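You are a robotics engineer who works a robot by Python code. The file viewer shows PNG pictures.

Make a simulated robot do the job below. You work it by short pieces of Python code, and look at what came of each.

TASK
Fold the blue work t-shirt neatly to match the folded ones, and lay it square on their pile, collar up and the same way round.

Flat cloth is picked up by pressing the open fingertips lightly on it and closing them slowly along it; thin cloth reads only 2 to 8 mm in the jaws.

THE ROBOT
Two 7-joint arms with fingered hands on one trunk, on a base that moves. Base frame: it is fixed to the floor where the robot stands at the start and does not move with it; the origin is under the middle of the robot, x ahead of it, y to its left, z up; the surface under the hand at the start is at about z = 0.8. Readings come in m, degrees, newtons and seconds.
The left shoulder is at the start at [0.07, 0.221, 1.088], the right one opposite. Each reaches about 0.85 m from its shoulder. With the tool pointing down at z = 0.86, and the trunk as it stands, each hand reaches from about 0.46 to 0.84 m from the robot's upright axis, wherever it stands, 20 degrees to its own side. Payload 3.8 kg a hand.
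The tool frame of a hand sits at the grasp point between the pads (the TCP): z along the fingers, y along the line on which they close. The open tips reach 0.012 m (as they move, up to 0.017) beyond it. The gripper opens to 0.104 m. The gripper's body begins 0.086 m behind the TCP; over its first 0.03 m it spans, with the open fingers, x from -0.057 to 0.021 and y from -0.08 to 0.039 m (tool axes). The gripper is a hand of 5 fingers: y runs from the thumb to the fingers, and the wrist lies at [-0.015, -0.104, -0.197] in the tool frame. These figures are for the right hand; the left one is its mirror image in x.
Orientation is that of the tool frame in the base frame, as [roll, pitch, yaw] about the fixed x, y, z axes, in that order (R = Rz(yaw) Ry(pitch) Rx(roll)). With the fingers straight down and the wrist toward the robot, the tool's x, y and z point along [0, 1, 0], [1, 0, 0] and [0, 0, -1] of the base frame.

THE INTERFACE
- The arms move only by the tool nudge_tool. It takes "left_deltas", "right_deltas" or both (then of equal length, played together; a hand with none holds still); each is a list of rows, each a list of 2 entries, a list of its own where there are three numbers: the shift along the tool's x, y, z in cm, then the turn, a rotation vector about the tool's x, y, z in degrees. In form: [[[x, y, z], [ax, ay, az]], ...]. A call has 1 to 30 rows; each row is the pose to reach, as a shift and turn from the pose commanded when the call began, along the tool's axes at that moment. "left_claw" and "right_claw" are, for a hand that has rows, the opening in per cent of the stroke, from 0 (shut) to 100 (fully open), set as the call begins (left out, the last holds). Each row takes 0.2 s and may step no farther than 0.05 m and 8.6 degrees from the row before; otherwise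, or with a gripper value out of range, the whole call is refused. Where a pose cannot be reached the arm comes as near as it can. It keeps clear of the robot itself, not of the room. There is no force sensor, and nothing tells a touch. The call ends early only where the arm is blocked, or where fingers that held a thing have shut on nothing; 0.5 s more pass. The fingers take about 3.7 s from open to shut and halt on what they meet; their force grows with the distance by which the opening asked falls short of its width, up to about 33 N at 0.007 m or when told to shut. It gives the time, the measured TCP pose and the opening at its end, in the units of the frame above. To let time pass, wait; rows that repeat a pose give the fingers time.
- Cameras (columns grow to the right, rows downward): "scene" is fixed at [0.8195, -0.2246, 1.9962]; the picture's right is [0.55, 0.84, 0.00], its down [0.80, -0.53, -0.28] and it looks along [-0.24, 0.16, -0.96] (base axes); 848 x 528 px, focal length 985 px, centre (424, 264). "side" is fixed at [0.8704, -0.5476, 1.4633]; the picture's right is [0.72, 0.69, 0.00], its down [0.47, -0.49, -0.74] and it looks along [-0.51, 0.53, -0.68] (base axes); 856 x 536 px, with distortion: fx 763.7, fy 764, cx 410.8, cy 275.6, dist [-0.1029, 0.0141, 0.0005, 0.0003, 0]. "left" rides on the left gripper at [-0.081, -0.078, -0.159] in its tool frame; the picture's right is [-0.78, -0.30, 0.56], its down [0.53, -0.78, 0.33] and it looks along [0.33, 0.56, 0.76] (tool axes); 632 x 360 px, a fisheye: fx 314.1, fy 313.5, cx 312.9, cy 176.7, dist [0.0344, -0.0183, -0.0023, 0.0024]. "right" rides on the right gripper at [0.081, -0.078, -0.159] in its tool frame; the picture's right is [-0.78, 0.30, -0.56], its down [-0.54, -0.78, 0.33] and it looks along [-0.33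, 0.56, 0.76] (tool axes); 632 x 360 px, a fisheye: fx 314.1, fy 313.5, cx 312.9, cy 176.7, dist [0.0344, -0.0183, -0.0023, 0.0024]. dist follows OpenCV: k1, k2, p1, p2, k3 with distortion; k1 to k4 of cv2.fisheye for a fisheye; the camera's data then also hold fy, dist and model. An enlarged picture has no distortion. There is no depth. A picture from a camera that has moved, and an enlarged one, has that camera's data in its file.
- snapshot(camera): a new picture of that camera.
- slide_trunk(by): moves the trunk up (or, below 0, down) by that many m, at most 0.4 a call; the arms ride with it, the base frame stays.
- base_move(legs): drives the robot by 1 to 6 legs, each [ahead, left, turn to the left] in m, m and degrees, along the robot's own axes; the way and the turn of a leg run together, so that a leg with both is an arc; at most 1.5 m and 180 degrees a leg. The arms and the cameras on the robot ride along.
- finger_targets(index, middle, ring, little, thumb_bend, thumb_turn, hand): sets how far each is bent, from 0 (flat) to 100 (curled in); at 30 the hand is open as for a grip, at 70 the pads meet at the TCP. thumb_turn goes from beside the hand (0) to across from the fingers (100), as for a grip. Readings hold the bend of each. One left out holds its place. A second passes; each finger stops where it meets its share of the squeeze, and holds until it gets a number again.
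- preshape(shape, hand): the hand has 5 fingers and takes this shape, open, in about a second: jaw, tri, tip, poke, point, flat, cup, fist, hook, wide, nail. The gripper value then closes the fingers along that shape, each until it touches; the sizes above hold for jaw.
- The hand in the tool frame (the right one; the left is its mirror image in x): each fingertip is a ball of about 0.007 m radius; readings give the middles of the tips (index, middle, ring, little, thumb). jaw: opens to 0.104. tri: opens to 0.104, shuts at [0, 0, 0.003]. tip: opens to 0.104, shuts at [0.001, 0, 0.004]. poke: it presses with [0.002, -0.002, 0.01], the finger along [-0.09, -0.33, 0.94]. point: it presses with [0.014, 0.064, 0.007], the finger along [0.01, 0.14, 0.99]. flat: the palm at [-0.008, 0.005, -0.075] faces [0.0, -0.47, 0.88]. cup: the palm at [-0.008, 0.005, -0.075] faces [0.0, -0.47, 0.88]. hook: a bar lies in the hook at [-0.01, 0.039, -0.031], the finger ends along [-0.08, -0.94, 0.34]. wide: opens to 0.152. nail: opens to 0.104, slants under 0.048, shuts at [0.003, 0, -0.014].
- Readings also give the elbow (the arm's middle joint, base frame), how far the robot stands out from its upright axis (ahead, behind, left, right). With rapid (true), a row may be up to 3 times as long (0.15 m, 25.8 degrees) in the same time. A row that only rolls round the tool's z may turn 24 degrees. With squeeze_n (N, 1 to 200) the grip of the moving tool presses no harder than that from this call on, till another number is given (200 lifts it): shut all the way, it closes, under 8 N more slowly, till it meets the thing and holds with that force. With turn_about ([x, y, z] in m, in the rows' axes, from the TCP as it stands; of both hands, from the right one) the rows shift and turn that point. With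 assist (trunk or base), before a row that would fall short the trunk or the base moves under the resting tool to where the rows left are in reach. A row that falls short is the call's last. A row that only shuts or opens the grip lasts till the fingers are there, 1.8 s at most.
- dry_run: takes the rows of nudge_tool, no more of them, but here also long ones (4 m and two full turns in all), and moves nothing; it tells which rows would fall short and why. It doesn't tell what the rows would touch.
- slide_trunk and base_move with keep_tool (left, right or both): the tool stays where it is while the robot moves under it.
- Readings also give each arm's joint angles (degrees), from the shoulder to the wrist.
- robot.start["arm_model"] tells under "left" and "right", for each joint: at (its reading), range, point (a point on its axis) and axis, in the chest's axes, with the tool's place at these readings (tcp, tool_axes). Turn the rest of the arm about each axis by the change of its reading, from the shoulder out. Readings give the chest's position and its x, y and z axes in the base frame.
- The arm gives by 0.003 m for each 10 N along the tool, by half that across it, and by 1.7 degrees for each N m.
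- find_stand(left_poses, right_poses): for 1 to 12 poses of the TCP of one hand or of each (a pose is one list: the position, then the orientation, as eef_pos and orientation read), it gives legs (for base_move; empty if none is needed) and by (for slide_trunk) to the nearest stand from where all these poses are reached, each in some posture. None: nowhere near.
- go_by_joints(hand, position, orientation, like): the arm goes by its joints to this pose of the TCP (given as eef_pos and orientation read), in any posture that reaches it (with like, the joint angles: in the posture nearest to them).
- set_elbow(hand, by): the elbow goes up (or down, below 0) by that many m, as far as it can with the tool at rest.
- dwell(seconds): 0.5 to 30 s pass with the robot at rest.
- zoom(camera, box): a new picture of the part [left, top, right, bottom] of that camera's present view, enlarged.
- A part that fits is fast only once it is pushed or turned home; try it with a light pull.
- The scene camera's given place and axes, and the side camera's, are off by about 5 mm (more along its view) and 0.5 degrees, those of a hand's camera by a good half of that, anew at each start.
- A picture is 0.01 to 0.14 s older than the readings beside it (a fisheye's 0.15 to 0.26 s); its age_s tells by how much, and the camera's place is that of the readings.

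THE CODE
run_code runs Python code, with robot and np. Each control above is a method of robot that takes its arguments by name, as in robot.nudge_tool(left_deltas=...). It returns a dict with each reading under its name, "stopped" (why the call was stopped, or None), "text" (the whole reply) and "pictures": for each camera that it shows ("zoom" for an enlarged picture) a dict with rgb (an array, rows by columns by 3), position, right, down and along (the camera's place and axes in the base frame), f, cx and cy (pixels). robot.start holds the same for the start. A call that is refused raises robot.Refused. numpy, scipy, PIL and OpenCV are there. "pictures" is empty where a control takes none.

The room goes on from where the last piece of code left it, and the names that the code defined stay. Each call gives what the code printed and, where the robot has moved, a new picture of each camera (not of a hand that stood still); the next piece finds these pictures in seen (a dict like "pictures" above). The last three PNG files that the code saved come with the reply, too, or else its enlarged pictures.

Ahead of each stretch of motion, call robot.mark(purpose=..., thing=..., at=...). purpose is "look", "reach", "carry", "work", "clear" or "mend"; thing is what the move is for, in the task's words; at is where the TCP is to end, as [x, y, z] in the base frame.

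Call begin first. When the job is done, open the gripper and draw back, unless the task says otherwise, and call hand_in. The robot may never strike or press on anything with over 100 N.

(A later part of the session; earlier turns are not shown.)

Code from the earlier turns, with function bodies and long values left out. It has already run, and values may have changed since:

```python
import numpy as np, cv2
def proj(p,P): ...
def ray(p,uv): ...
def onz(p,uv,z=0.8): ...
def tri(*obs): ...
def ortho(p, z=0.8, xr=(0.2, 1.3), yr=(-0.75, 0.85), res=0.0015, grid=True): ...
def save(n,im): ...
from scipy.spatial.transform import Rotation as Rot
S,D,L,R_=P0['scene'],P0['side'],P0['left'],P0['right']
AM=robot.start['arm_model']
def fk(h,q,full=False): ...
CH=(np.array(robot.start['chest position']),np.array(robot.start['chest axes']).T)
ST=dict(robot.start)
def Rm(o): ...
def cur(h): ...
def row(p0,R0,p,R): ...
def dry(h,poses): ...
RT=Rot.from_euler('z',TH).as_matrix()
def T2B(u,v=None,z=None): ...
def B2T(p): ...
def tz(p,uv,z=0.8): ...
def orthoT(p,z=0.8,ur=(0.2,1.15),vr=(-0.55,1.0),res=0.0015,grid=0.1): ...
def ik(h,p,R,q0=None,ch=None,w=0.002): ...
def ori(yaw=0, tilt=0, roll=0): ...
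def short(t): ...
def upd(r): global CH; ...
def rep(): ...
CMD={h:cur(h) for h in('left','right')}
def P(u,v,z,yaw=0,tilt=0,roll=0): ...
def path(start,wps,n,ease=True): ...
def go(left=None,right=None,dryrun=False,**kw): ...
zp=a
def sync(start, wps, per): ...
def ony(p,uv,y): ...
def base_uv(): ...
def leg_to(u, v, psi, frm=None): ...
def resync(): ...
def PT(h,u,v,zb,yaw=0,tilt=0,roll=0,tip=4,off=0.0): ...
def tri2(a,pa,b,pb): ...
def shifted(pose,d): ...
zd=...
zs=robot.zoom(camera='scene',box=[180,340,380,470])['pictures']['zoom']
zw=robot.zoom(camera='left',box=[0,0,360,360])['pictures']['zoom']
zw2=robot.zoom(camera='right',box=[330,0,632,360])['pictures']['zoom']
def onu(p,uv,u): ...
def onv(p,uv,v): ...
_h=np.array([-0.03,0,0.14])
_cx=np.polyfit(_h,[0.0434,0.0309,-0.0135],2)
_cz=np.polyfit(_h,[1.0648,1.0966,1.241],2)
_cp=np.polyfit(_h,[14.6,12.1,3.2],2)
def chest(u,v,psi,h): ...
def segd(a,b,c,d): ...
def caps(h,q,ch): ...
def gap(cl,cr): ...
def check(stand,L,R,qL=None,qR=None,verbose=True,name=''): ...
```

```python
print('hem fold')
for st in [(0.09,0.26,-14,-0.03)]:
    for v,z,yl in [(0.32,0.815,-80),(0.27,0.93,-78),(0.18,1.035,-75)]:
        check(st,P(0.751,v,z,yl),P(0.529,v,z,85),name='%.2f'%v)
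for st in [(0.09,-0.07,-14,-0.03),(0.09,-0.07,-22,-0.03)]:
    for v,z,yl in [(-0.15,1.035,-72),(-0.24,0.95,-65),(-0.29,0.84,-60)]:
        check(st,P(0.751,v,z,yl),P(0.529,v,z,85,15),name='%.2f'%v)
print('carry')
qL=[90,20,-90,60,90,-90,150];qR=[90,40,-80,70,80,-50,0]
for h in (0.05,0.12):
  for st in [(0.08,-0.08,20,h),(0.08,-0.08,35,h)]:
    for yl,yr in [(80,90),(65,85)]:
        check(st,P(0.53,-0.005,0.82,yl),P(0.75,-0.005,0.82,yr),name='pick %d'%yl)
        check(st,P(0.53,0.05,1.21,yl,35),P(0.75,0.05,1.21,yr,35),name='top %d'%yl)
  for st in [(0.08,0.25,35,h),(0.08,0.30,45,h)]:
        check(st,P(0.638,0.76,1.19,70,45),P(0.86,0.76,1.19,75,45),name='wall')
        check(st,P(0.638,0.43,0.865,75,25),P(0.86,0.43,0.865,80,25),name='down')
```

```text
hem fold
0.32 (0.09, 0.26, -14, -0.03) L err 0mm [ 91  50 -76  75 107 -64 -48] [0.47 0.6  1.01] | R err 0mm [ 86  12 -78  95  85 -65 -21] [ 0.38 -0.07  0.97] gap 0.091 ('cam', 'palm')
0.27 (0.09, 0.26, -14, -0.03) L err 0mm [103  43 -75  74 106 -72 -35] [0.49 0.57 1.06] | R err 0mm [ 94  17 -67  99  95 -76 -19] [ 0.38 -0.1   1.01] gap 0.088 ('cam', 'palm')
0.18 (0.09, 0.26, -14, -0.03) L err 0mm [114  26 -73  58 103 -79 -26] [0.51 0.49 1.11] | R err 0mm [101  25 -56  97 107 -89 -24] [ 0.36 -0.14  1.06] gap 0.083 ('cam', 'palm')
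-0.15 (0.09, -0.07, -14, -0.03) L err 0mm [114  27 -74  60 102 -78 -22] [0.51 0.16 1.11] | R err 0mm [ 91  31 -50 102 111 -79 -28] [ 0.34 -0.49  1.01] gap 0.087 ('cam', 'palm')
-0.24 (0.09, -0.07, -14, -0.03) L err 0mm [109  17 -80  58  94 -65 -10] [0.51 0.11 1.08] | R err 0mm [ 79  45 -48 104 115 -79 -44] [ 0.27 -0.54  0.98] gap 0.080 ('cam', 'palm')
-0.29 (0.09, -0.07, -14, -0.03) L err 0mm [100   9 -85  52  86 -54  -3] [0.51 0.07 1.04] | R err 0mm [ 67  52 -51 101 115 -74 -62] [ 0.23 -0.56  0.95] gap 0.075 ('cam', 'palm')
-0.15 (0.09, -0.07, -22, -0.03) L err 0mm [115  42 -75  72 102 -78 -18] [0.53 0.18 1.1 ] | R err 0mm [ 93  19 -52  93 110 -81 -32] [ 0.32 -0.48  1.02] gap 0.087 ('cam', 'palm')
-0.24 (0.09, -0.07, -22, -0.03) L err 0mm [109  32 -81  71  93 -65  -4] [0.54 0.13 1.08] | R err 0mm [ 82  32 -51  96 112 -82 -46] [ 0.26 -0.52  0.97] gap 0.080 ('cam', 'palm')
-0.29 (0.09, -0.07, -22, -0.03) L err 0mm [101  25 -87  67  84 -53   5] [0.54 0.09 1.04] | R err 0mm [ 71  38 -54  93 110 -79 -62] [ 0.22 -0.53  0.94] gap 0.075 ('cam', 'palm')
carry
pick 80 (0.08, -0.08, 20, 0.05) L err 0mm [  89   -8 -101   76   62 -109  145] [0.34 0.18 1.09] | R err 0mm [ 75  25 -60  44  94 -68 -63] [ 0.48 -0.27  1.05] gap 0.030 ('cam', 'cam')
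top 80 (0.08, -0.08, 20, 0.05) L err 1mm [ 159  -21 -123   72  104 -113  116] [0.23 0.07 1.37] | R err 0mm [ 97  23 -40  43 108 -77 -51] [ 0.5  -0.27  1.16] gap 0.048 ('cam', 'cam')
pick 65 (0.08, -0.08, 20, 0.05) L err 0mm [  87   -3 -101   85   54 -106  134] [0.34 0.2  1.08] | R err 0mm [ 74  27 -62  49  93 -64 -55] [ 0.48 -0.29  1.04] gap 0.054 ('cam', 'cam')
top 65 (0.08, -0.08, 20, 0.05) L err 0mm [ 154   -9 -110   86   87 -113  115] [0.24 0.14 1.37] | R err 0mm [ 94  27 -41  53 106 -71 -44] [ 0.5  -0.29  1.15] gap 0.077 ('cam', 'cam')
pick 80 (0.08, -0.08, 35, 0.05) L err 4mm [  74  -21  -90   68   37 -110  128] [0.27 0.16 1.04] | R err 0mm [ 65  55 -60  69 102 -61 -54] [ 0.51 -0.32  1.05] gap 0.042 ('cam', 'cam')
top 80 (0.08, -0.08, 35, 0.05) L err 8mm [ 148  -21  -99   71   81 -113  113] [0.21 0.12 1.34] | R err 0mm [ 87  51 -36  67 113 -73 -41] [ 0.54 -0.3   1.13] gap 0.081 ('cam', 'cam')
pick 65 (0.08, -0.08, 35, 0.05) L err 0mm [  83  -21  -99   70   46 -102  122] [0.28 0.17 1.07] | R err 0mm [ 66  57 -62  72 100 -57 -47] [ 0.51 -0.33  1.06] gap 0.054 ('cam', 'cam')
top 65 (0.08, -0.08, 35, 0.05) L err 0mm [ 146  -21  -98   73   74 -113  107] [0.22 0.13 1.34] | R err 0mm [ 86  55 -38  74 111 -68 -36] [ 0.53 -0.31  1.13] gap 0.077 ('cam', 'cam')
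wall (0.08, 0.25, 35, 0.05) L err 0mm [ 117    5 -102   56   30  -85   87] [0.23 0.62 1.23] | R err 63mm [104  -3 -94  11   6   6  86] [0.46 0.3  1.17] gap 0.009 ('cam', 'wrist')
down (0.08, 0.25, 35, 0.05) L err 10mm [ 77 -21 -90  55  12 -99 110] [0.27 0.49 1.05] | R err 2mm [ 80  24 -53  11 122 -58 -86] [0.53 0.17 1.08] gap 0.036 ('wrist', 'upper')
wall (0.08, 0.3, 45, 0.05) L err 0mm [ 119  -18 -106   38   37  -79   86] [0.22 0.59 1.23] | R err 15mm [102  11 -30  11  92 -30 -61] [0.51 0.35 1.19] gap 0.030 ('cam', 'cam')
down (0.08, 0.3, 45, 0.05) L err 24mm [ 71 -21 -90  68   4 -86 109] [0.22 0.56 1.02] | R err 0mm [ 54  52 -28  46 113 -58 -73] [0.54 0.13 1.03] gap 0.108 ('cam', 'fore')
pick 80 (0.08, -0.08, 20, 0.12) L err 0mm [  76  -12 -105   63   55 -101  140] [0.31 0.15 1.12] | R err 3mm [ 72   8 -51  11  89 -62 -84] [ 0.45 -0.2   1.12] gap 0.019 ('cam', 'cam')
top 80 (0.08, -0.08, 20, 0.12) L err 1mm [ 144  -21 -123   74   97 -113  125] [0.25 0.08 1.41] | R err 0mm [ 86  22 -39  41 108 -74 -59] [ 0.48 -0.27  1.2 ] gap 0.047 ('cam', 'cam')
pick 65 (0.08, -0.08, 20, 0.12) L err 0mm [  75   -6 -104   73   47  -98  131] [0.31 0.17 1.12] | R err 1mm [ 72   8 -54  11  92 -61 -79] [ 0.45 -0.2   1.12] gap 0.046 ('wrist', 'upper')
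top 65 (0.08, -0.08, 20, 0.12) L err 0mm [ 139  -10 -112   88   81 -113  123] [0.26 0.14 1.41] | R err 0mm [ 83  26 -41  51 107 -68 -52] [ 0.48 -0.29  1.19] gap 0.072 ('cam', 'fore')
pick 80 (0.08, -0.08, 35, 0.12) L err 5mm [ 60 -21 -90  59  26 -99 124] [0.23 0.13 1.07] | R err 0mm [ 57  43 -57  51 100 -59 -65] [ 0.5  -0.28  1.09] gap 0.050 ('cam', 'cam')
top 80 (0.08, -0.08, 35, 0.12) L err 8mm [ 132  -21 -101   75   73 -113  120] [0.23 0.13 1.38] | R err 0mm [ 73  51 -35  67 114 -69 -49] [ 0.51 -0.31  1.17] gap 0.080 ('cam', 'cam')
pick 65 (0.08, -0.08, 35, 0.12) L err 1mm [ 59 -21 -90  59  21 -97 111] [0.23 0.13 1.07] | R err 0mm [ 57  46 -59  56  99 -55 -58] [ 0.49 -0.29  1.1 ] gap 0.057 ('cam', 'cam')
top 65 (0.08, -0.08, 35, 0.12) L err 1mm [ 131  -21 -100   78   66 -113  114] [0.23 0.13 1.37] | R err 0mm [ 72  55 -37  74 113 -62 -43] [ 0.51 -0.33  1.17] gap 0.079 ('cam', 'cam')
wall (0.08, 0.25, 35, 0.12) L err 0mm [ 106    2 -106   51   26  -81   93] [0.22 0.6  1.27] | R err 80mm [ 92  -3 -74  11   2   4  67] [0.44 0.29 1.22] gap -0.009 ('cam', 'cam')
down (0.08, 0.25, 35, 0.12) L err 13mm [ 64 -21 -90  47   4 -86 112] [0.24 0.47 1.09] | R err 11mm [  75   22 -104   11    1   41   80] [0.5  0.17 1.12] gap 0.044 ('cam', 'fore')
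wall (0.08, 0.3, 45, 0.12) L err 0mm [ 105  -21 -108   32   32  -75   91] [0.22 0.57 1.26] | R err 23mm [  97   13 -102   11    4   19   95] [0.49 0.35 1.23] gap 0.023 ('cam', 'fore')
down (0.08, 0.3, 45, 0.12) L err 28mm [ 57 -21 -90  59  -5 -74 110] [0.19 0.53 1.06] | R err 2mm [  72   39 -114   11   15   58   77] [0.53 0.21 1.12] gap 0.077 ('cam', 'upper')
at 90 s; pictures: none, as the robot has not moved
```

```python
import itertools
def margin(h,q):
    rg=np.array(AM[h]['range']);return float(np.min(np.minimum(q-rg[:,0],rg[:,1]-q)))
def line(st,L,R,name,qL=None,qR=None):
    a,b,g=check(st,L,R,qL,qR,verbose=False)
    print(name,st,'L %.0fmm m%.0f'%(a[1]*1e3,margin('left',a[0])),a[0].round().astype(int),B2T(a[3]).round(2),'| R %.0fmm m%.0f'%(b[1]*1e3,margin('right',b[0])),b[0].round().astype(int),B2T(b[3]).round(2),'gap %.3f'%g[0],g[1:])
    return a[0],b[0]
qL=[95,10,-95,70,40,-90,110];qR=[80,30,-60,50,90,-55,-50]
for st in [(0.10,0.28,45,0.03),(0.10,0.30,38,0.03),(0.10,0.33,32,0.03),(0.10,0.36,28,0.03),(0.10,0.33,32,-0.03)]:
    line(st,P(0.638,0.76,1.19,55,55),P(0.86,0.76,1.19,52,58),'wall',qL,qR)
    line(st,P(0.638,0.60,1.03,60,42),P(0.86,0.60,1.03,60,45),'mid ',qL,qR)
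    line(st,P(0.638,0.43,0.865,65,25),P(0.86,0.43,0.865,70,30),'down',qL,qR)
for st in [(0.10,0.28,15,0.03),(0.10,0.30,20,0.03),(0.10,0.2,25,0.03)]:
    line(st,P(0.638,0.43,0.865,70,25),P(0.86,0.43,0.865,70,30),'down',qL,qR)
for st in [(0.09,-0.07,15,0.03),(0.09,-0.07,15,-0.03),(0.09,-0.07,25,0.03)]:
    line(st,P(0.53,-0.005,0.82,70),P(0.75,-0.005,0.82,85),'pick',qL,qR)
    line(st,P(0.55,0.12,1.02,62,30),P(0.77,0.12,1.02,70,30),'rise',qL,qR)
    line(st,P(0.57,0.22,1.21,55,55),P(0.79,0.22,1.21,55,55),'top ',qL,qR)
```

```text
wall (0.1, 0.28, 45, 0.03) L 0mm m29 [ 120    6 -101   73   19  -75   93] [0.18 0.67 1.22] | R 0mm m34 [ 90  11 -26  38  30 -19   0] [0.53 0.34 1.1 ] gap 0.047 ('cam', 'fore')
mid  (0.1, 0.28, 45, 0.03) L 0mm m9 [ 110  -14 -103   72   26  -96  102] [0.25 0.6  1.16] | R 0mm m69 [ 63  46 -34  75  66 -26  -8] [0.57 0.16 1.01] gap 0.062 ('cam', 'fore')
down (0.1, 0.28, 45, 0.03) L 14mm m2 [ 74 -21 -90  71   4 -93 102] [0.25 0.55 1.01] | R 0mm m44 [ 41  64 -30  72 120 -34 -59] [0.55 0.05 1.01] gap 0.104 ('cam', 'cam')
wall (0.1, 0.3, 38, 0.03) L 0mm m32 [ 121   15 -101   83   19  -83   93] [0.2  0.71 1.22] | R 0mm m22 [ 98   4 -43  24  53 -11  -8] [0.51 0.34 1.14] gap 0.040 ('cam', 'fore')
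mid  (0.1, 0.3, 38, 0.03) L 0mm m13 [ 110   -7 -103   79   27 -102  105] [0.27 0.63 1.17] | R 0mm m62 [ 70  39 -42  69  72 -25 -14] [0.56 0.16 1.02] gap 0.058 ('cam', 'fore')
down (0.1, 0.3, 38, 0.03) L 10mm m2 [  77  -21  -90   68    8 -101  105] [0.28 0.55 1.02] | R 0mm m50 [ 51  54 -35  66 114 -39 -59] [0.53 0.07 1.  ] gap 0.086 ('cam', 'cam')
wall (0.1, 0.33, 32, 0.03) L 0mm m25 [ 123   21 -102   91   19  -90   93] [0.21 0.75 1.23] | R 0mm m12 [103  -3 -51  14  94  -9 -41] [0.49 0.36 1.16] gap 0.031 ('cam', 'fore')
mid  (0.1, 0.33, 32, 0.03) L 0mm m6 [ 111   -3 -103   83   29 -109  107] [0.3  0.66 1.17] | R 0mm m58 [ 74  35 -47  66  81 -24 -21] [0.55 0.17 1.03] gap 0.053 ('cam', 'fore')
down (0.1, 0.33, 32, 0.03) L 8mm m2 [  78  -21  -90   67   10 -106  108] [0.31 0.56 1.02] | R 0mm m52 [ 57  47 -37  61 112 -44 -62] [0.52 0.09 0.99] gap 0.069 ('cam', 'fore')
wall (0.1, 0.36, 28, 0.03) L 0mm m19 [ 124   23 -102   96   20  -96   94] [0.23 0.78 1.23] | R 0mm m21 [101  -1 -54  23  82 -10 -25] [0.5  0.35 1.14] gap 0.034 ('cam', 'fore')
mid  (0.1, 0.36, 28, 0.03) L 0mm m2 [ 111   -3 -104   85   31 -113  109] [0.32 0.68 1.17] | R 0mm m56 [ 75  33 -48  65  87 -25 -27] [0.53 0.18 1.03] gap 0.049 ('cam', 'fore')
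down (0.1, 0.36, 28, 0.03) L 9mm m2 [  78  -21  -90   66   12 -109  110] [0.32 0.58 1.02] | R 0mm m52 [ 59  43 -38  57 112 -48 -65] [0.51 0.11 0.99] gap 0.060 ('cam', 'fore')
wall (0.1, 0.33, 32, -0.03) L 0mm m23 [131  22 -95  91  23 -92  86] [0.22 0.76 1.18] | R 0mm m26 [107   3 -45  32  48 -19   2] [0.53 0.34 1.09] gap 0.047 ('cam', 'fore')
mid  (0.1, 0.33, 32, -0.03) L 0mm m2 [ 121   -2  -97   87   32 -113  102] [0.31 0.68 1.13] | R 0mm m60 [ 80  37 -42  74  70 -33  -9] [0.57 0.17 0.97] gap 0.061 ('cam', 'fore')
down (0.1, 0.33, 32, -0.03) L 8mm m2 [  95  -21  -90   73   24 -113  111] [0.34 0.59 1.01] | R 0mm m53 [ 63  57 -39  74 111 -43 -50] [0.54 0.07 0.96] gap 0.075 ('cam', 'cam')
down (0.1, 0.28, 15, 0.03) L 0mm m2 [ 100   -6 -111   72   51 -113  131] [0.39 0.53 1.11] | R 2mm m9 [ 83   3 -42  11 109 -48 -83] [0.49 0.16 1.06] gap 0.010 ('wrist', 'fore')
down (0.1, 0.3, 20, 0.03) L 0mm m2 [  95  -16 -107   62   44 -113  125] [0.37 0.52 1.09] | R 0mm m32 [ 73  19 -43  34 107 -48 -71] [0.5  0.13 1.02] gap 0.021 ('cam', 'fore')
down (0.1, 0.2, 25, 0.03) L 0mm m6 [  93   -5 -103   70   35 -109  119] [0.34 0.5  1.08] | R 0mm m18 [ 79  10 -43  20 106 -44 -74] [0.51 0.11 1.04] gap 0.030 ('cam', 'fore')
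pick (0.09, -0.07, 15, 0.03) L 0mm m2 [  89    1  -97   91   58 -113  143] [0.37 0.21 1.07] | R 0mm m47 [ 78  24 -64  52  93 -66 -53] [ 0.48 -0.29  1.03] gap 0.044 ('cam', 'cam')
rise (0.09, -0.07, 15, 0.03) L 0mm m2 [ 133    8 -115  109   72 -113  135] [0.33 0.24 1.27] | R 0mm m45 [ 83  22 -55  65  91 -45 -30] [ 0.49 -0.28  1.06] gap 0.064 ('cam', 'cam')
top  (0.09, -0.07, 15, 0.03) L 0mm m2 [ 149   26 -117  117   46 -113  109] [0.25 0.31 1.32] | R 0mm m27 [ 88   4 -42  59  53 -29  -2] [ 0.48 -0.19  1.09] gap 0.053 ('palm', 'cam')
pick (0.09, -0.07, 15, -0.03) L 0mm m2 [ 108    1  -99   97   74 -113  149] [0.4  0.22 1.07] | R 0mm m45 [ 85  31 -62  66  92 -70 -43] [ 0.5  -0.32  0.98] gap 0.044 ('cam', 'cam')
rise (0.09, -0.07, 15, -0.03) L 0mm m2 [ 149    9 -112  111   81 -113  131] [0.31 0.24 1.25] | R 0mm m48 [ 92  25 -54  71  88 -50 -20] [ 0.52 -0.29  1.01] gap 0.064 ('cam', 'cam')
top  (0.09, -0.07, 15, -0.03) L 0mm m2 [ 160   28 -112  115   49 -113  100] [0.24 0.31 1.27] | R 0mm m27 [100   4 -43  60  52 -35   4] [ 0.51 -0.19  1.05] gap 0.053 ('palm', 'cam')
pick (0.09, -0.07, 25, 0.03) L 0mm m2 [  85  -11  -95   81   50 -113  133] [0.33 0.19 1.05] | R 0mm m52 [ 72  43 -62  68  95 -63 -47] [ 0.5  -0.32  1.03] gap 0.044 ('cam', 'cam')
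rise (0.09, -0.07, 25, 0.03) L 0mm m2 [ 128   -1 -109  100   65 -113  128] [0.3  0.23 1.25] | R 0mm m63 [ 78  40 -53  79  89 -44 -21] [ 0.51 -0.3   1.05] gap 0.064 ('cam', 'cam')
top  (0.09, -0.07, 25, 0.03) L 0mm m2 [ 136   18 -104  108   35 -113  101] [0.24 0.31 1.29] | R 0mm m39 [ 80  16 -32  74  43 -37   4] [ 0.51 -0.19  1.05] gap 0.053 ('palm', 'cam')
at 90 s; pictures: none, as the robot has not moved
```

```python
qL=[100,40,-80,70,100,-60,-60];qR=[80,30,-60,50,90,-55,-50]
for st in [(0.10,0.30,38,0.03),(0.10,0.33,32,0.03),(0.10,0.33,32,0.08),(0.11,0.36,28,0.05)]:
    for yl,tl in [(-100,-70),(-120,-70),(-120,-85)]:
        line(st,P(0.638,0.76,1.19,yl,tl),P(0.86,0.76,1.19,55,58),'wall %d %d'%(yl,tl),qL,qR)
    line(st,P(0.638,0.60,1.03,-105,-40),P(0.86,0.60,1.03,62,45),'mid ',qL,qR)
    line(st,P(0.638,0.43,0.865,-95,-15),P(0.86,0.43,0.865,75,30),'down',qL,qR)
for st in [(0.09,-0.07,5,0.03),(0.09,-0.07,15,0.03),(0.09,-0.07,25,0.03),(0.09,-0.07,15,-0.03)]:
    line(st,P(0.53,-0.005,0.82,-90),P(0.75,-0.005,0.82,85),'pick',qL,qR)
    line(st,P(0.55,0.12,1.02,-100,-30),P(0.77,0.12,1.02,70,30),'rise',qL,qR)
    line(st,P(0.57,0.22,1.21,-115,-65),P(0.79,0.22,1.21,55,55),'top ',qL,qR)
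```

```text
wall -100 -70 (0.1, 0.3, 38, 0.03) L 7mm m2 [ 123  -21  -93   11   73  -90 -114] [0.28 0.55 1.23] | R 0mm m15 [102   4 -50  17  94 -11 -42] [0.51 0.35 1.15] gap 0.007 ('palm', 'cam')
wall -120 -70 (0.1, 0.3, 38, 0.03) L 0mm m5 [ 125  -18  -97   12   84  -90 -130] [0.28 0.57 1.23] | R 0mm m15 [102   4 -50  17  94 -11 -42] [0.51 0.35 1.15] gap 0.016 ('palm', 'cam')
wall -120 -85 (0.1, 0.3, 38, 0.03) L 0mm m21 [ 128   -2 -103   51   75  -83 -107] [0.24 0.64 1.25] | R 0mm m15 [102   4 -50  17  94 -11 -42] [0.51 0.35 1.15] gap 0.018 ('palm', 'cam')
mid  (0.1, 0.3, 38, 0.03) L 4mm m2 [114 -21 -90  23  96 -94 -99] [0.29 0.56 1.18] | R 0mm m63 [ 72  40 -46  68  82 -23 -21] [0.56 0.16 1.03] gap 0.034 ('palm', 'cam')
down (0.1, 0.3, 38, 0.03) L 7mm m2 [ 95 -21 -90  36 107 -73 -79] [0.3  0.57 1.1 ] | R 0mm m49 [ 54  51 -33  60 115 -47 -66] [0.54 0.09 1.  ] gap 0.082 ('palm', 'cam')
wall -100 -70 (0.1, 0.33, 32, 0.03) L 3mm m4 [ 125  -19 -101   11   80  -97 -110] [0.3  0.58 1.23] | R 2mm m9 [102  -5 -32  11  94 -13 -60] [0.49 0.36 1.16] gap -0.004 ('palm', 'cam')
wall -120 -70 (0.1, 0.33, 32, 0.03) L 0mm m21 [ 128    1  -98   44   84  -94 -113] [0.26 0.67 1.26] | R 2mm m9 [102  -5 -32  11  94 -13 -60] [0.49 0.36 1.16] gap 0.013 ('palm', 'cam')
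wall -120 -85 (0.1, 0.33, 32, 0.03) L 0mm m27 [ 130    7 -104   63   74  -88  -99] [0.25 0.69 1.26] | R 2mm m9 [102  -5 -32  11  94 -13 -60] [0.49 0.36 1.16] gap 0.014 ('palm', 'cam')
mid  (0.1, 0.33, 32, 0.03) L 0mm m2 [ 113  -21  -89   20   95 -100  -96] [0.32 0.57 1.18] | R 0mm m58 [ 75  35 -48  64  88 -25 -29] [0.55 0.17 1.03] gap 0.026 ('palm', 'cam')
down (0.1, 0.33, 32, 0.03) L 3mm m2 [ 95 -21 -90  32 107 -78 -76] [0.32 0.57 1.1 ] | R 0mm m50 [ 60  44 -36  54 114 -51 -69] [0.52 0.11 1.  ] gap 0.076 ('palm', 'cam')
wall -100 -70 (0.1, 0.33, 32, 0.08) L 3mm m4 [ 116  -19 -103   11   80  -93 -108] [0.3  0.57 1.26] | R 10mm m9 [ 93  -8  -6  11  89 -11 -82] [0.48 0.36 1.19] gap -0.015 ('palm', 'cam')
wall -120 -70 (0.1, 0.33, 32, 0.08) L 0mm m25 [ 120    2 -100   47   82  -89 -110] [0.26 0.67 1.29] | R 10mm m9 [ 93  -8  -6  11  89 -11 -82] [0.48 0.36 1.19] gap 0.002 ('palm', 'cam')
wall -120 -85 (0.1, 0.33, 32, 0.08) L 0mm m30 [ 122    7 -107   64   71  -84  -96] [0.24 0.69 1.3 ] | R 10mm m9 [ 93  -8  -6  11  89 -11 -82] [0.48 0.36 1.19] gap 0.004 ('palm', 'cam')
mid  (0.1, 0.33, 32, 0.08) L 1mm m2 [104 -21 -90  18  92 -95 -98] [0.31 0.57 1.21] | R 0mm m52 [ 68  29 -44  55  99 -24 -47] [0.52 0.19 1.07] gap 0.028 ('palm', 'cam')
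down (0.1, 0.33, 32, 0.08) L 6mm m2 [ 86 -21 -90  30 103 -71 -80] [0.31 0.56 1.13] | R 0mm m33 [ 60  34 -34  35 115 -54 -83] [0.52 0.15 1.05] gap 0.080 ('palm', 'cam')
wall -100 -70 (0.11, 0.36, 28, 0.05) L 0mm m13 [ 124   -7 -102   31   82 -102  -97] [0.31 0.64 1.26] | R 0mm m21 [ 96  -1 -47  23  97 -12 -47] [0.5  0.35 1.15] gap -0.007 ('palm', 'cam')
wall -120 -70 (0.11, 0.36, 28, 0.05) L 0mm m20 [ 127   10  -98   60   83  -95 -102] [0.27 0.72 1.28] | R 0mm m21 [ 96  -1 -47  23  97 -12 -47] [0.5  0.35 1.15] gap 0.016 ('palm', 'cam')
wall -120 -85 (0.11, 0.36, 28, 0.05) L 0mm m24 [ 129   12 -105   73   73  -91  -92] [0.26 0.73 1.28] | R 0mm m21 [ 96  -1 -47  23  97 -12 -47] [0.5  0.35 1.15] gap 0.018 ('palm', 'cam')
mid  (0.11, 0.36, 28, 0.05) L 0mm m16 [111  -7 -91  43  97 -97 -82] [0.33 0.65 1.2 ] | R 0mm m55 [ 71  32 -47  63  93 -25 -36] [0.54 0.18 1.04] gap 0.026 ('palm', 'cam')
down (0.11, 0.36, 28, 0.05) L 1mm m2 [ 91 -21 -90  31 106 -78 -74] [0.34 0.58 1.11] | R 0mm m46 [ 60  39 -36  48 114 -54 -75] [0.52 0.13 1.01] gap 0.072 ('palm', 'cam')
pick (0.09, -0.07, 5, 0.03) L 0mm m41 [ 85  43 -90 103 102 -54 -44] [0.34 0.35 1.06] | R 0mm m13 [ 86  -5 -61  15  92 -69 -71] [ 0.45 -0.21  1.07] gap 0.096 ('palm', 'cam')
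rise (0.09, -0.07, 5, 0.03) L 0mm m19 [113  42 -87  98 107 -96 -47] [0.34 0.35 1.18] | R 0mm m26 [ 88   3 -55  45  96 -47 -42] [ 0.46 -0.25  1.08] gap 0.050 ('palm', 'cam')
top  (0.09, -0.07, 5, 0.03) L 0mm m2 [ 144   35 -104   89   98 -113  -74] [0.3  0.32 1.3 ] | R 0mm m12 [100 -11 -54  35  86 -20 -24] [ 0.44 -0.18  1.14] gap 0.008 ('palm', 'cam')
pick (0.09, -0.07, 15, 0.03) L 0mm m51 [ 85  28 -89  93 104 -57 -49] [0.32 0.33 1.05] | R 0mm m47 [ 78  24 -64  52  93 -66 -53] [ 0.48 -0.29  1.03] gap 0.096 ('palm', 'cam')
rise (0.09, -0.07, 15, 0.03) L 0mm m20 [113  26 -87  87 107 -95 -52] [0.32 0.33 1.19] | R 0mm m45 [ 83  22 -55  65  91 -45 -30] [ 0.49 -0.28  1.06] gap 0.050 ('palm', 'cam')
top  (0.09, -0.07, 15, 0.03) L 0mm m2 [ 136   22  -94   79   93 -113  -79] [0.29 0.3  1.29] | R 0mm m27 [ 88   4 -42  59  53 -29  -2] [ 0.48 -0.19  1.09] gap 0.008 ('palm', 'cam')
pick (0.09, -0.07, 25, 0.03) L 0mm m36 [ 85  13 -89  81 106 -62 -55] [0.29 0.31 1.05] | R 0mm m52 [ 72  43 -62  68  95 -63 -47] [ 0.5  -0.32  1.03] gap 0.096 ('palm', 'cam')
rise (0.09, -0.07, 25, 0.03) L 0mm m20 [113  10 -87  74 107 -95 -59] [0.3  0.3  1.19] | R 0mm m63 [ 78  40 -53  79  89 -44 -21] [ 0.51 -0.3   1.05] gap 0.050 ('palm', 'cam')
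top  (0.09, -0.07, 25, 0.03) L 0mm m6 [ 134    7  -92   67   92 -109  -86] [0.27 0.26 1.29] | R 0mm m39 [ 80  16 -32  74  43 -37   4] [ 0.51 -0.19  1.05] gap 0.008 ('palm', 'cam')
pick (0.09, -0.07, 15, -0.03) L 0mm m43 [ 95  31 -86 101 105 -61 -40] [0.33 0.35 1.01] | R 0mm m45 [ 85  31 -62  66  92 -70 -43] [ 0.5  -0.32  0.98] gap 0.096 ('palm', 'cam')
rise (0.09, -0.07, 15, -0.03) L 0mm m14 [ 123   26  -82   87  112 -101  -49] [0.34 0.33 1.15] | R 0mm m48 [ 92  25 -54  71  88 -50 -20] [ 0.52 -0.29  1.01] gap 0.050 ('palm', 'cam')
top  (0.09, -0.07, 15, -0.03) L 0mm m2 [ 154   18 -103   72  104 -113  -85] [0.28 0.27 1.27] | R 0mm m27 [100   4 -43  60  52 -35   4] [ 0.51 -0.19  1.05] gap 0.008 ('palm', 'cam')
at 90 s; pictures: none, as the robot has not moved
```

```python
print('right skirting',tz(zw2,(436,560),0),tz(zw2,(440,625),0),'bench corner',tz(zw2,(369,452),0.8),tz(zw2,(440,492),0.8),'table right edge',tz(zw2,(355,540),0.8),tz(zw2,(378,400),0.8))
def emul(stand,pose):
    c2,C2=chest(*stand);c,C=CH;M=C@C2.T
    return (c+M@(pose[0]-c2),M@pose[1])
def ride(pose,s0,s1):
    c0,C0=chest(*s0);c1,C1=chest(*s1);M=C1@C0.T
    return (c1+M@(pose[0]-c0),M@pose[1])
s0=(0.077,0.088,-2.8,-0.03);sA=(0.09,0.25,-12,-0.03);sB=(0.09,-0.06,-12,-0.03)
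for h in('left','right'):
    p,R=ride(cur(h),s0,sA);print(h,'after ride',B2T(p).round(3))
Lk=[P(0.751,0.325,0.87,-80),P(0.751,0.325,0.815,-80),P(0.751,0.27,0.93,-78),P(0.751,0.17,1.035,-75)]
Rk=[P(0.529,0.325,0.87,85),P(0.529,0.325,0.815,85),P(0.529,0.27,0.93,85),P(0.529,0.17,1.035,85,5)]
Le=[P(0.751,-0.23,0.95,-70),P(0.751,-0.29,0.84,-65)];Re=[P(0.529,-0.23,0.95,80,15),P(0.529,-0.29,0.84,80,25)]
print(go(left=[emul(sA,p) for p in Lk]+[emul(sB,p) for p in Le],right=[emul(sA,p) for p in Rk]+[emul(sB,p) for p in Re],dryrun=True))
```

```text
right skirting [ 0.189 -2.439  0.   ] [-0.092 -2.453  0.   ] bench corner [ 0.493 -0.418  0.8  ] [ 0.504 -0.705  0.8  ] table right edge [ 0.379 -0.418  0.8  ] [ 0.599 -0.422  0.8  ]
left after ride [0.774 0.389 0.904]
right after ride [ 0.519 -0.06   0.905]
every row is in reach
at 90 s; pictures: scene, side
```

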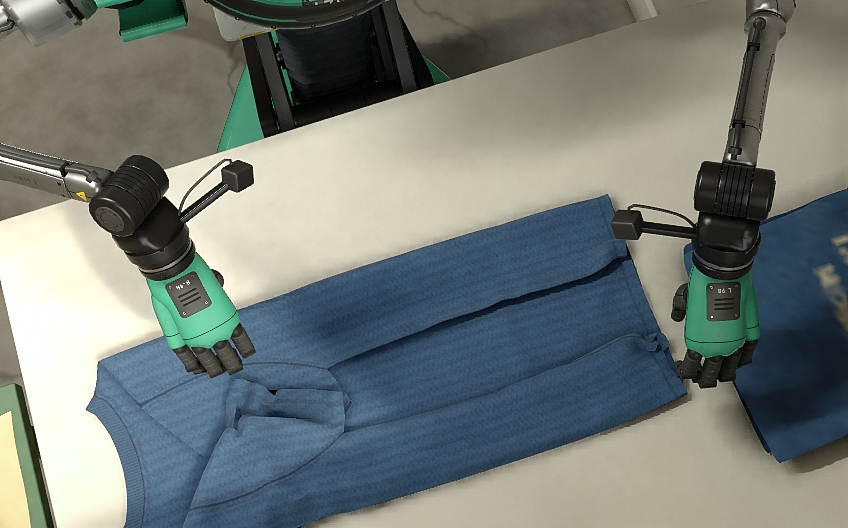

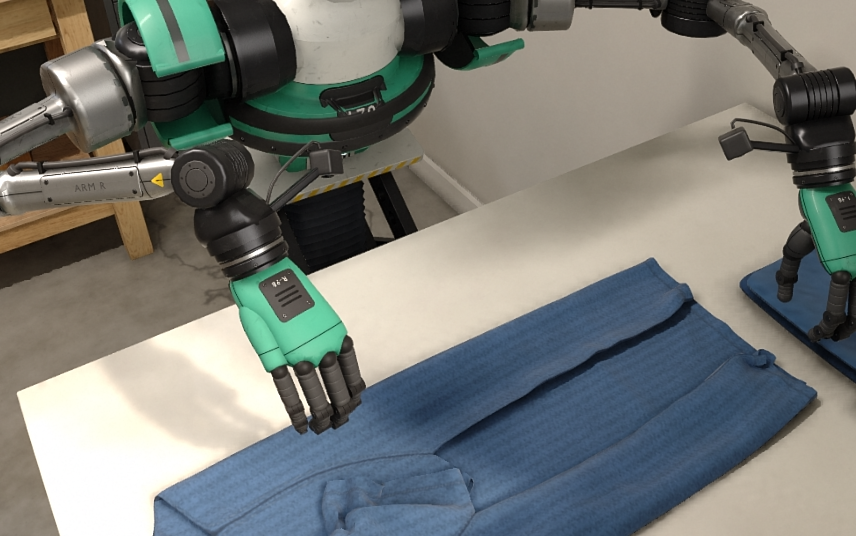

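```python
robot.mark(purpose='reach',thing='blue work t-shirt, hem corners',at=list(T2B(0.751,0.325,0.85)))
r=upd(robot.base_move(legs=[leg_to(*sA[:3])]));print(r['stopped']);rep();resync()
Lp=sync(CMD['left'],[P(0.760,0.345,0.895,-60),P(0.751,0.322,0.850,-82)],[8,5])
Rp=sync(CMD['right'],[P(0.527,0.25,0.895,60),P(0.529,0.326,0.850,87)],[8,5])
t=go(left=Lp,right=Rp,dryrun=True);print(t)
if 'every row' in t and not r['stopped']:
    r=go(left=Lp,right=Rp,left_claw=35,right_claw=35);rep()
    zl=robot.zoom(camera='left',box=[200,120,440,360])['pictures']['zoom']
    zr=robot.zoom(camera='right',box=[190,120,430,360])['pictures']['zoom']
    save('o1.png',orthoT(zl,0.808,(0.6,0.85),(0.2,0.45),0.0005));save('o2.png',orthoT(zr,0.808,(0.42,0.67),(0.2,0.45),0.0005))
```

```text
None
left uvz [0.7744 0.3886 0.9051] z-axis [-0. -0. -1.] y-axis [ 0.91 -0.41 -0.  ] w 0.0434 q [108.8, 61.0, -88.2, 92.7, 78.9, -61.0, 22.8] elbow [0.43 0.65 1.07]
right uvz [ 0.5192 -0.0612  0.9048] z-axis [-0.  0. -1.] y-axis [ 1.   -0.02 -0.  ] w 0.0444 q [94.2, 76.7, -70.1, 131.9, 69.0, -72.4, 46.2] elbow [ 0.16 -0.27  1.05]
t 91.9 base uv [0.089 0.252] psi -12.2 chest [0.1872, 0.2015, 1.0662] pitch 14.5 [-0.145, 0.311] [0.71, 0.37, 0.53, 0.57]
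every row is in reach
Traceback (most recent call last):
  File "code59", line 8, in <module>
    r=go(left=Lp,right=Rp,left_claw=35,right_claw=35);rep()
  File "code12", line 21, in go
    r=robot.nudge_tool(**a,**kw);upd(r)
Refused: row 1 steps farther than a row can; nothing moved
at 92 s; pictures: scene, right, left, side
```

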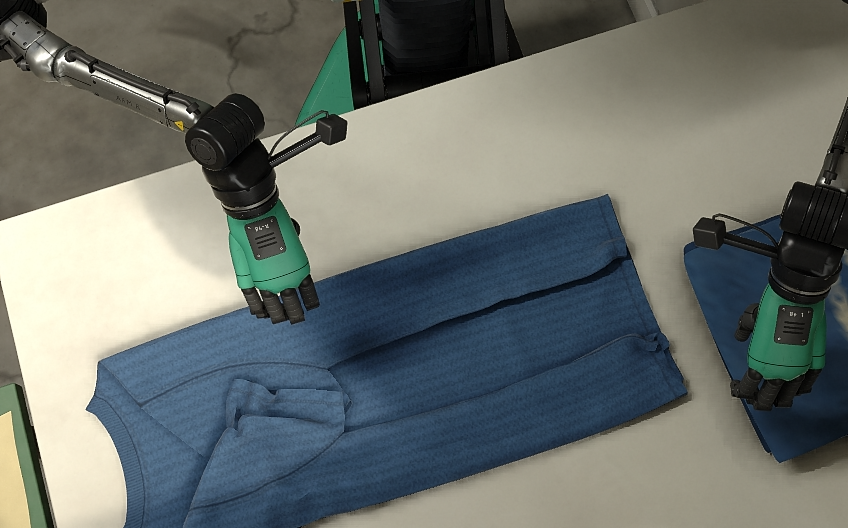

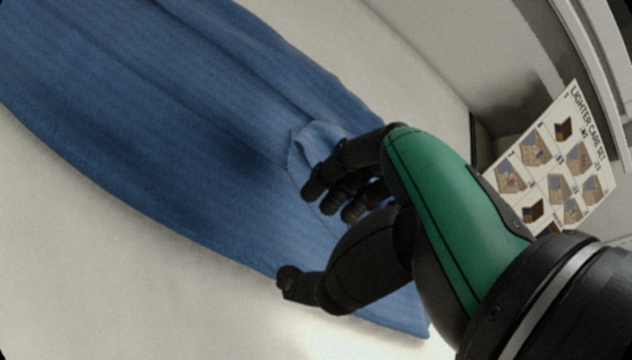

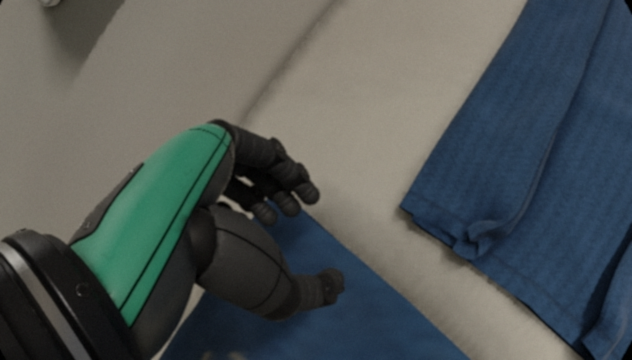

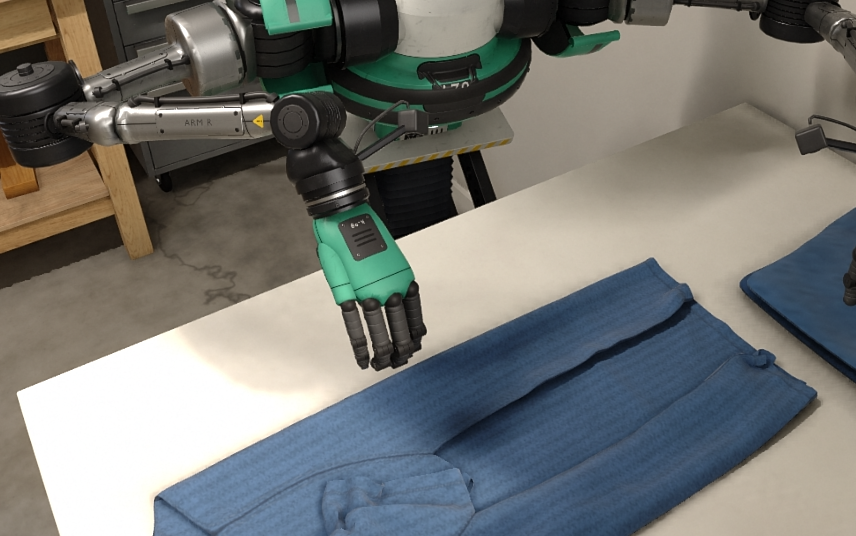

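```python
def steps(h,ps):
    a=[CMD[h]]+list(ps)
    return max(np.linalg.norm(x[0]-y[0]) for x,y in zip(a,a[1:])),max(np.degrees(Rot.from_matrix(x[1].T@y[1]).magnitude()) for x,y in zip(a,a[1:]))
Lp=sync(CMD['left'],[P(0.768,0.372,0.903,-38),P(0.758,0.338,0.890,-66),P(0.751,0.322,0.850,-82)],[4,6,5])
Rp=sync(CMD['right'],[P(0.521,0.05,0.905,22),P(0.527,0.275,0.893,68),P(0.529,0.326,0.850,87)],[4,6,5])
print(steps('left',Lp),steps('right',Rp))
t=go(left=Lp,right=Rp,dryrun=True);print(t)
if 'every row' in t:
    r=go(left=Lp,right=Rp,left_claw=35,right_claw=35);rep()
    zl=robot.zoom(camera='left',box=[200,120,440,360])['pictures']['zoom']
    zr=robot.zoom(camera='right',box=[190,120,430,360])['pictures']['zoom']
    save('o1.png',orthoT(zl,0.808,(0.6,0.85),(0.2,0.45),0.0005));save('o2.png',orthoT(zr,0.808,(0.42,0.67),(0.2,0.45),0.0005))
```

```text
(np.float64(0.010761469464855152), np.float64(4.666666666666679)) (np.float64(0.045013408717137264), np.float64(7.666666666666682))
every row is in reach
left meas-cmd uvz mm [-0.8 -0.2  0.4]
right meas-cmd uvz mm [-0.4  1.   0.5]
left uvz [0.7502 0.3218 0.8504] z-axis [ 0. -0. -1.] y-axis [ 0.14 -0.99  0.  ] w 0.0331 q [97.1, 48.0, -79.9, 72.8, 111.7, -67.7, -50.5] elbow [0.47 0.6  1.03]
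right uvz [0.5286 0.327  0.8505] z-axis [ 0.  0. -1.] y-axis [0.05 1.   0.  ] w 0.0357 q [90.7, 11.4, -77.5, 95.5, 89.0, -65.2, -19.3] elbow [ 0.4  -0.07  0.99]
t 95.4 base uv [0.089 0.252] psi -12.2 chest [0.1871, 0.202, 1.0663] pitch 14.5 [-0.145, 0.311] [0.7, 0.37, 0.48, 0.31]
at 95 s; pictures: scene, right, left, side, o1.png, o2.png
```

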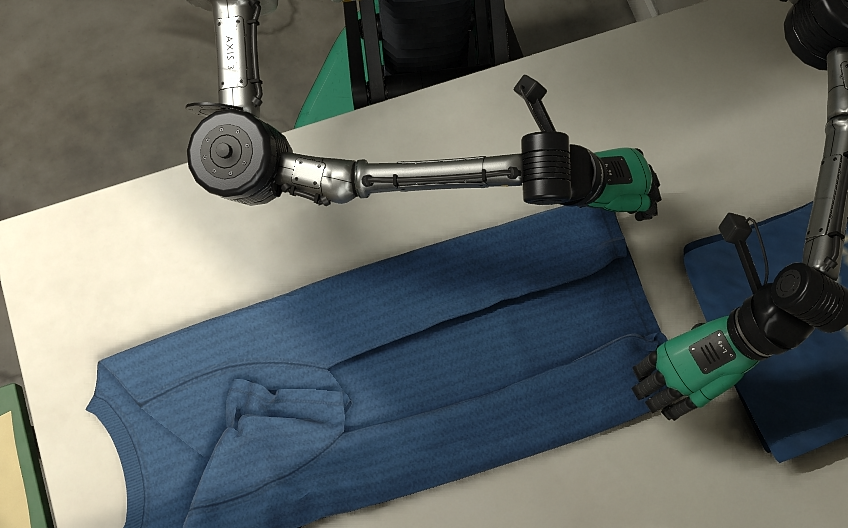

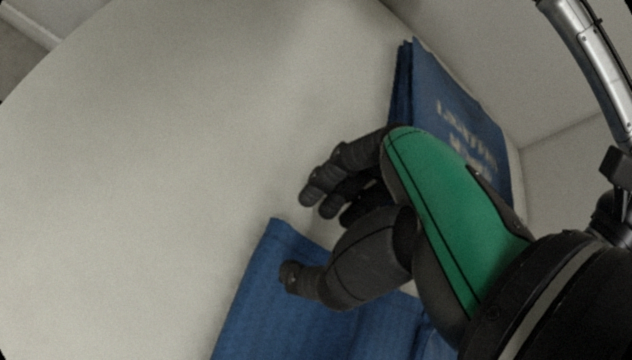

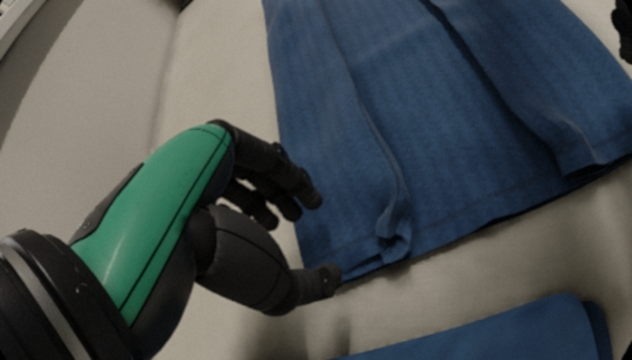

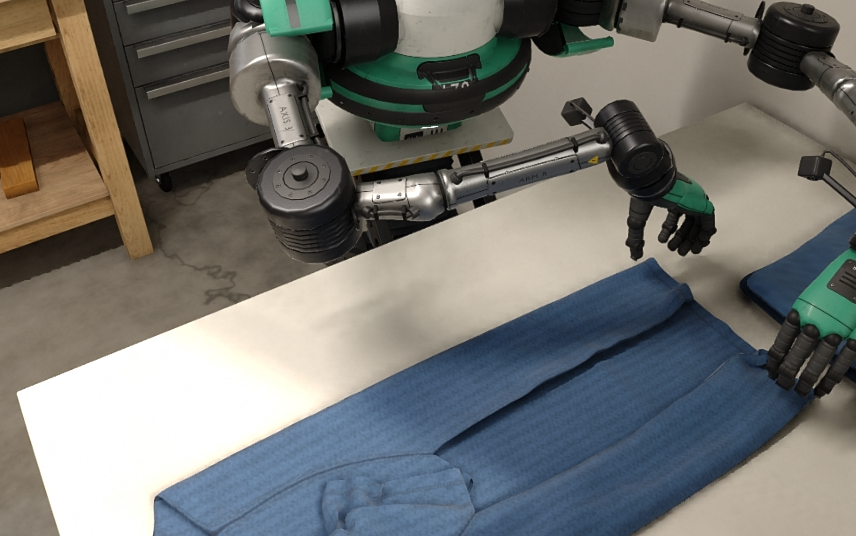

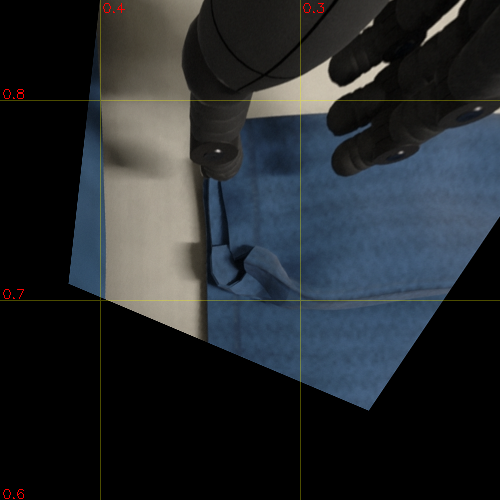

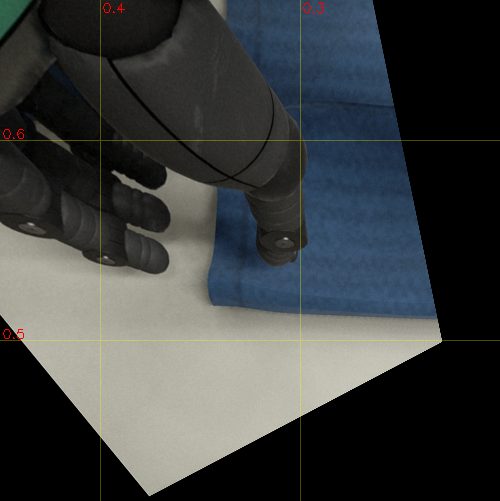

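```python
robot.mark(purpose='reach',thing='blue work t-shirt, hem corners',at=list(T2B(0.756,0.316,0.815)))
Lp=sync(CMD['left'],[P(0.756,0.316,0.828,-84),P(0.756,0.316,0.8118,-84)],[2,2])
Rp=sync(CMD['right'],[P(0.533,0.312,0.828,88),P(0.533,0.312,0.8118,88)],[2,2])
r=go(left=Lp,right=Rp);rep()
dl=cur('left')[0][2]-0.8118;dr=cur('right')[0][2]-0.8118
zl=robot.zoom(camera='left',box=[230,150,410,330])['pictures']['zoom']
zr=robot.zoom(camera='right',box=[220,150,400,330])['pictures']['zoom']
```

```text
left meas-cmd uvz mm [-0.3 -0.5  3.8]
right meas-cmd uvz mm [0.2 1.  4. ]
left uvz [0.7557 0.3155 0.8156] z-axis [ 0. -0. -1.] y-axis [ 0.1  -0.99  0.  ] w 0.0355 q [93.4, 44.9, -79.4, 68.3, 111.8, -66.5, -55.9] elbow [0.47 0.58 1.02]
right uvz [0.5332 0.313  0.8158] z-axis [ 0.01  0.01 -1.  ] y-axis [0.04 1.   0.01] w 0.0359 q [88.0, 13.8, -80.0, 95.0, 88.6, -62.3, -23.8] elbow [ 0.39 -0.08  0.98]
t 96.7 base uv [0.089 0.252] psi -12.2 chest [0.186, 0.202, 1.0663] pitch 14.4 [-0.145, 0.311] [0.7, 0.37, 0.47, 0.32]
at 97 s; pictures: scene, right, left, side, 212_zoom.png, 213_zoom.png
```

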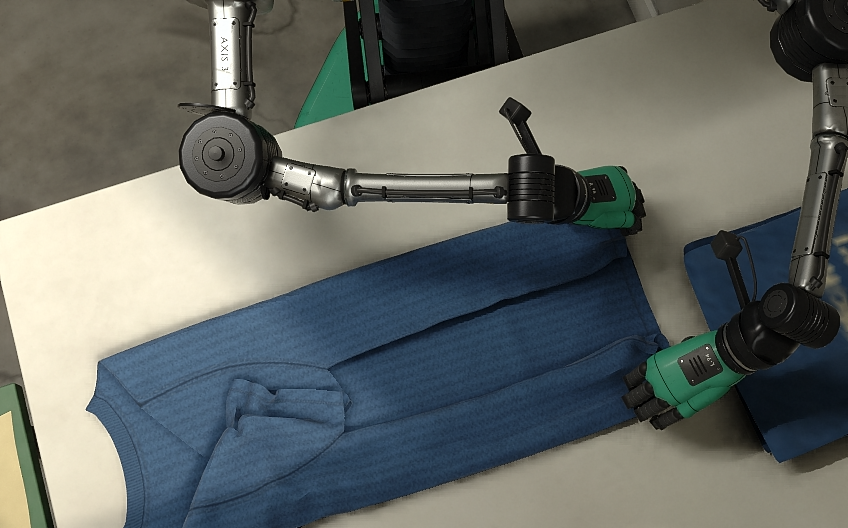

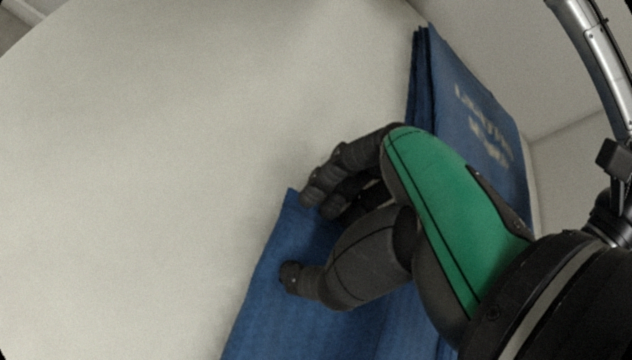

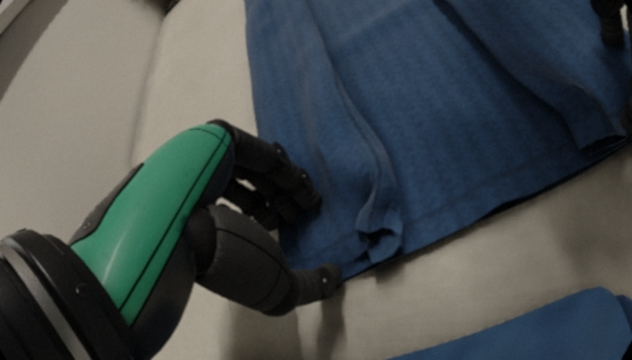

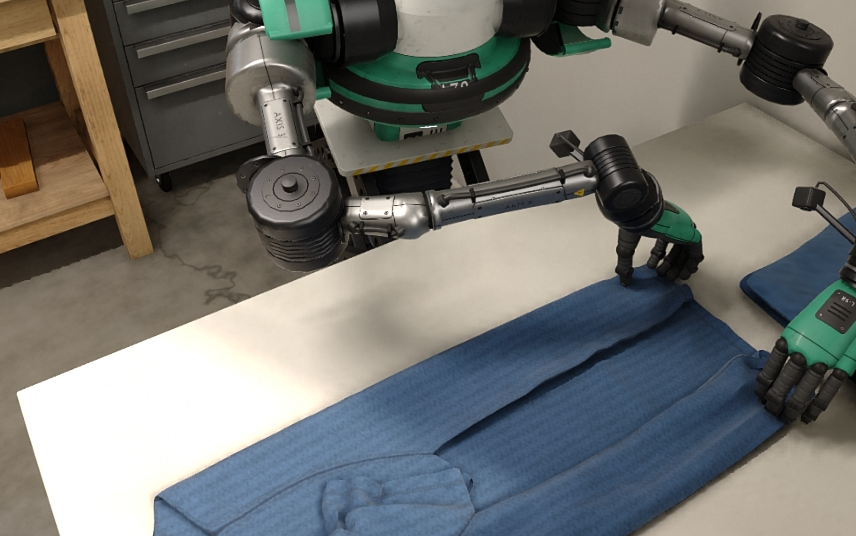

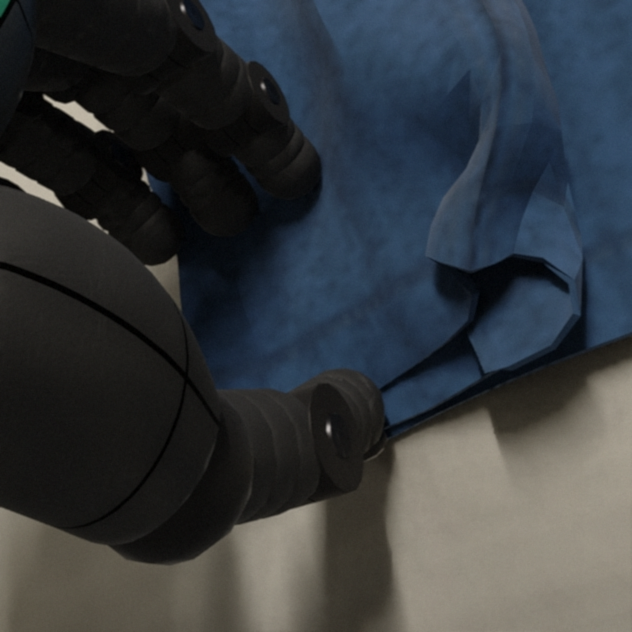

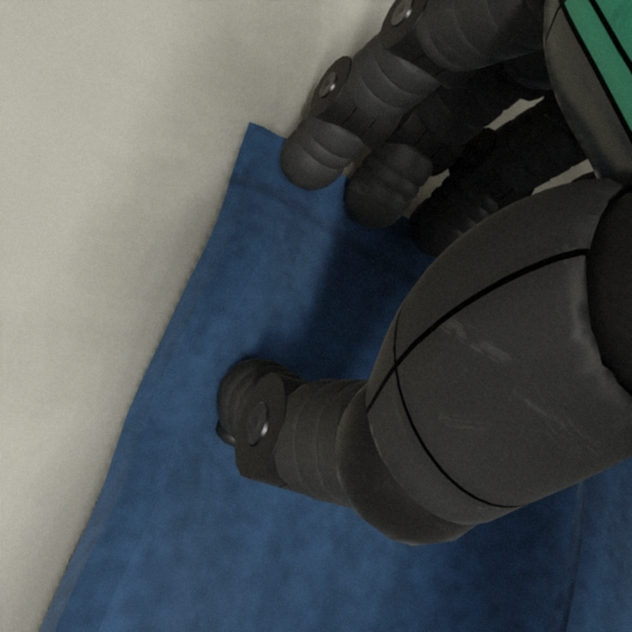

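```python
robot.mark(purpose='work',thing='blue work t-shirt, pinch the hem',at=list(T2B(0.756,0.297,0.815)))
f=np.clip(np.arange(1,9)/6.3,0,1)
Lp=[P(0.756,0.316-0.018*k,0.8118,-84,3) for k in f];Rp=[P(0.533,0.312-0.014*k,0.8120,88) for k in f]
Lp+=sync(Lp[-1],[P(0.756,0.290,0.835,-84,2),P(0.756,0.272,0.875,-83,0)],[2,2]);Rp+=sync(Rp[-1],[P(0.533,0.290,0.835,88),P(0.533,0.272,0.875,88)],[2,2])
r=go(left=Lp,right=Rp,left_claw=0,right_claw=0);rep();print(ST['left_fingertips'],ST['right_fingertips'])
zl=robot.zoom(camera='left',box=[230,130,470,350])['pictures']['zoom']
zr=robot.zoom(camera='right',box=[200,150,400,350])['pictures']['zoom']
zd=robot.zoom(camera='side',box=[560,190,856,440])['pictures']['zoom']
```

```text
left meas-cmd uvz mm [-0.2  0.4  0.4]
right meas-cmd uvz mm [-0.1 -0.1  0. ]
left uvz [0.7558 0.2724 0.8754] z-axis [-0. -0. -1.] y-axis [ 0.12 -0.99 -0.  ] w 0.0 q [100.3, 40.3, -79.6, 68.3, 110.5, -69.6, -47.2] elbow [0.49 0.56 1.04]
right uvz [0.5329 0.2719 0.875 ] z-axis [-0. -0. -1.] y-axis [ 0.04  1.   -0.  ] w 0.0 q [92.7, 19.9, -74.6, 99.8, 94.9, -68.7, -23.6] elbow [ 0.38 -0.11  1.  ]
t 99.7 base uv [0.089 0.252] psi -12.2 chest [0.1877, 0.2018, 1.0652] pitch 14.6 [-0.145, 0.311] [0.71, 0.37, 0.46, 0.36]
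[[-0.0061, 0.006, 0.0047], [0.0117, 0.0034, 0.0048], [0.0289, -0.0006, 0.0001], [0.0425, 0.002, -0.0118], [-0.0003, -0.0106, 0.0031]] [[0.0066, 0.004, 0.0049], [-0.0099, 0.0052, 0.0059], [-0.0278, 0.0008, 0.0001], [-0.0421, 0.0003, -0.0121], [-0.0001, -0.0086, 0.0036]]
at 100 s; pictures: scene, right, left, side, 216_zoom.png, 217_zoom.png, 218_zoom.png
```

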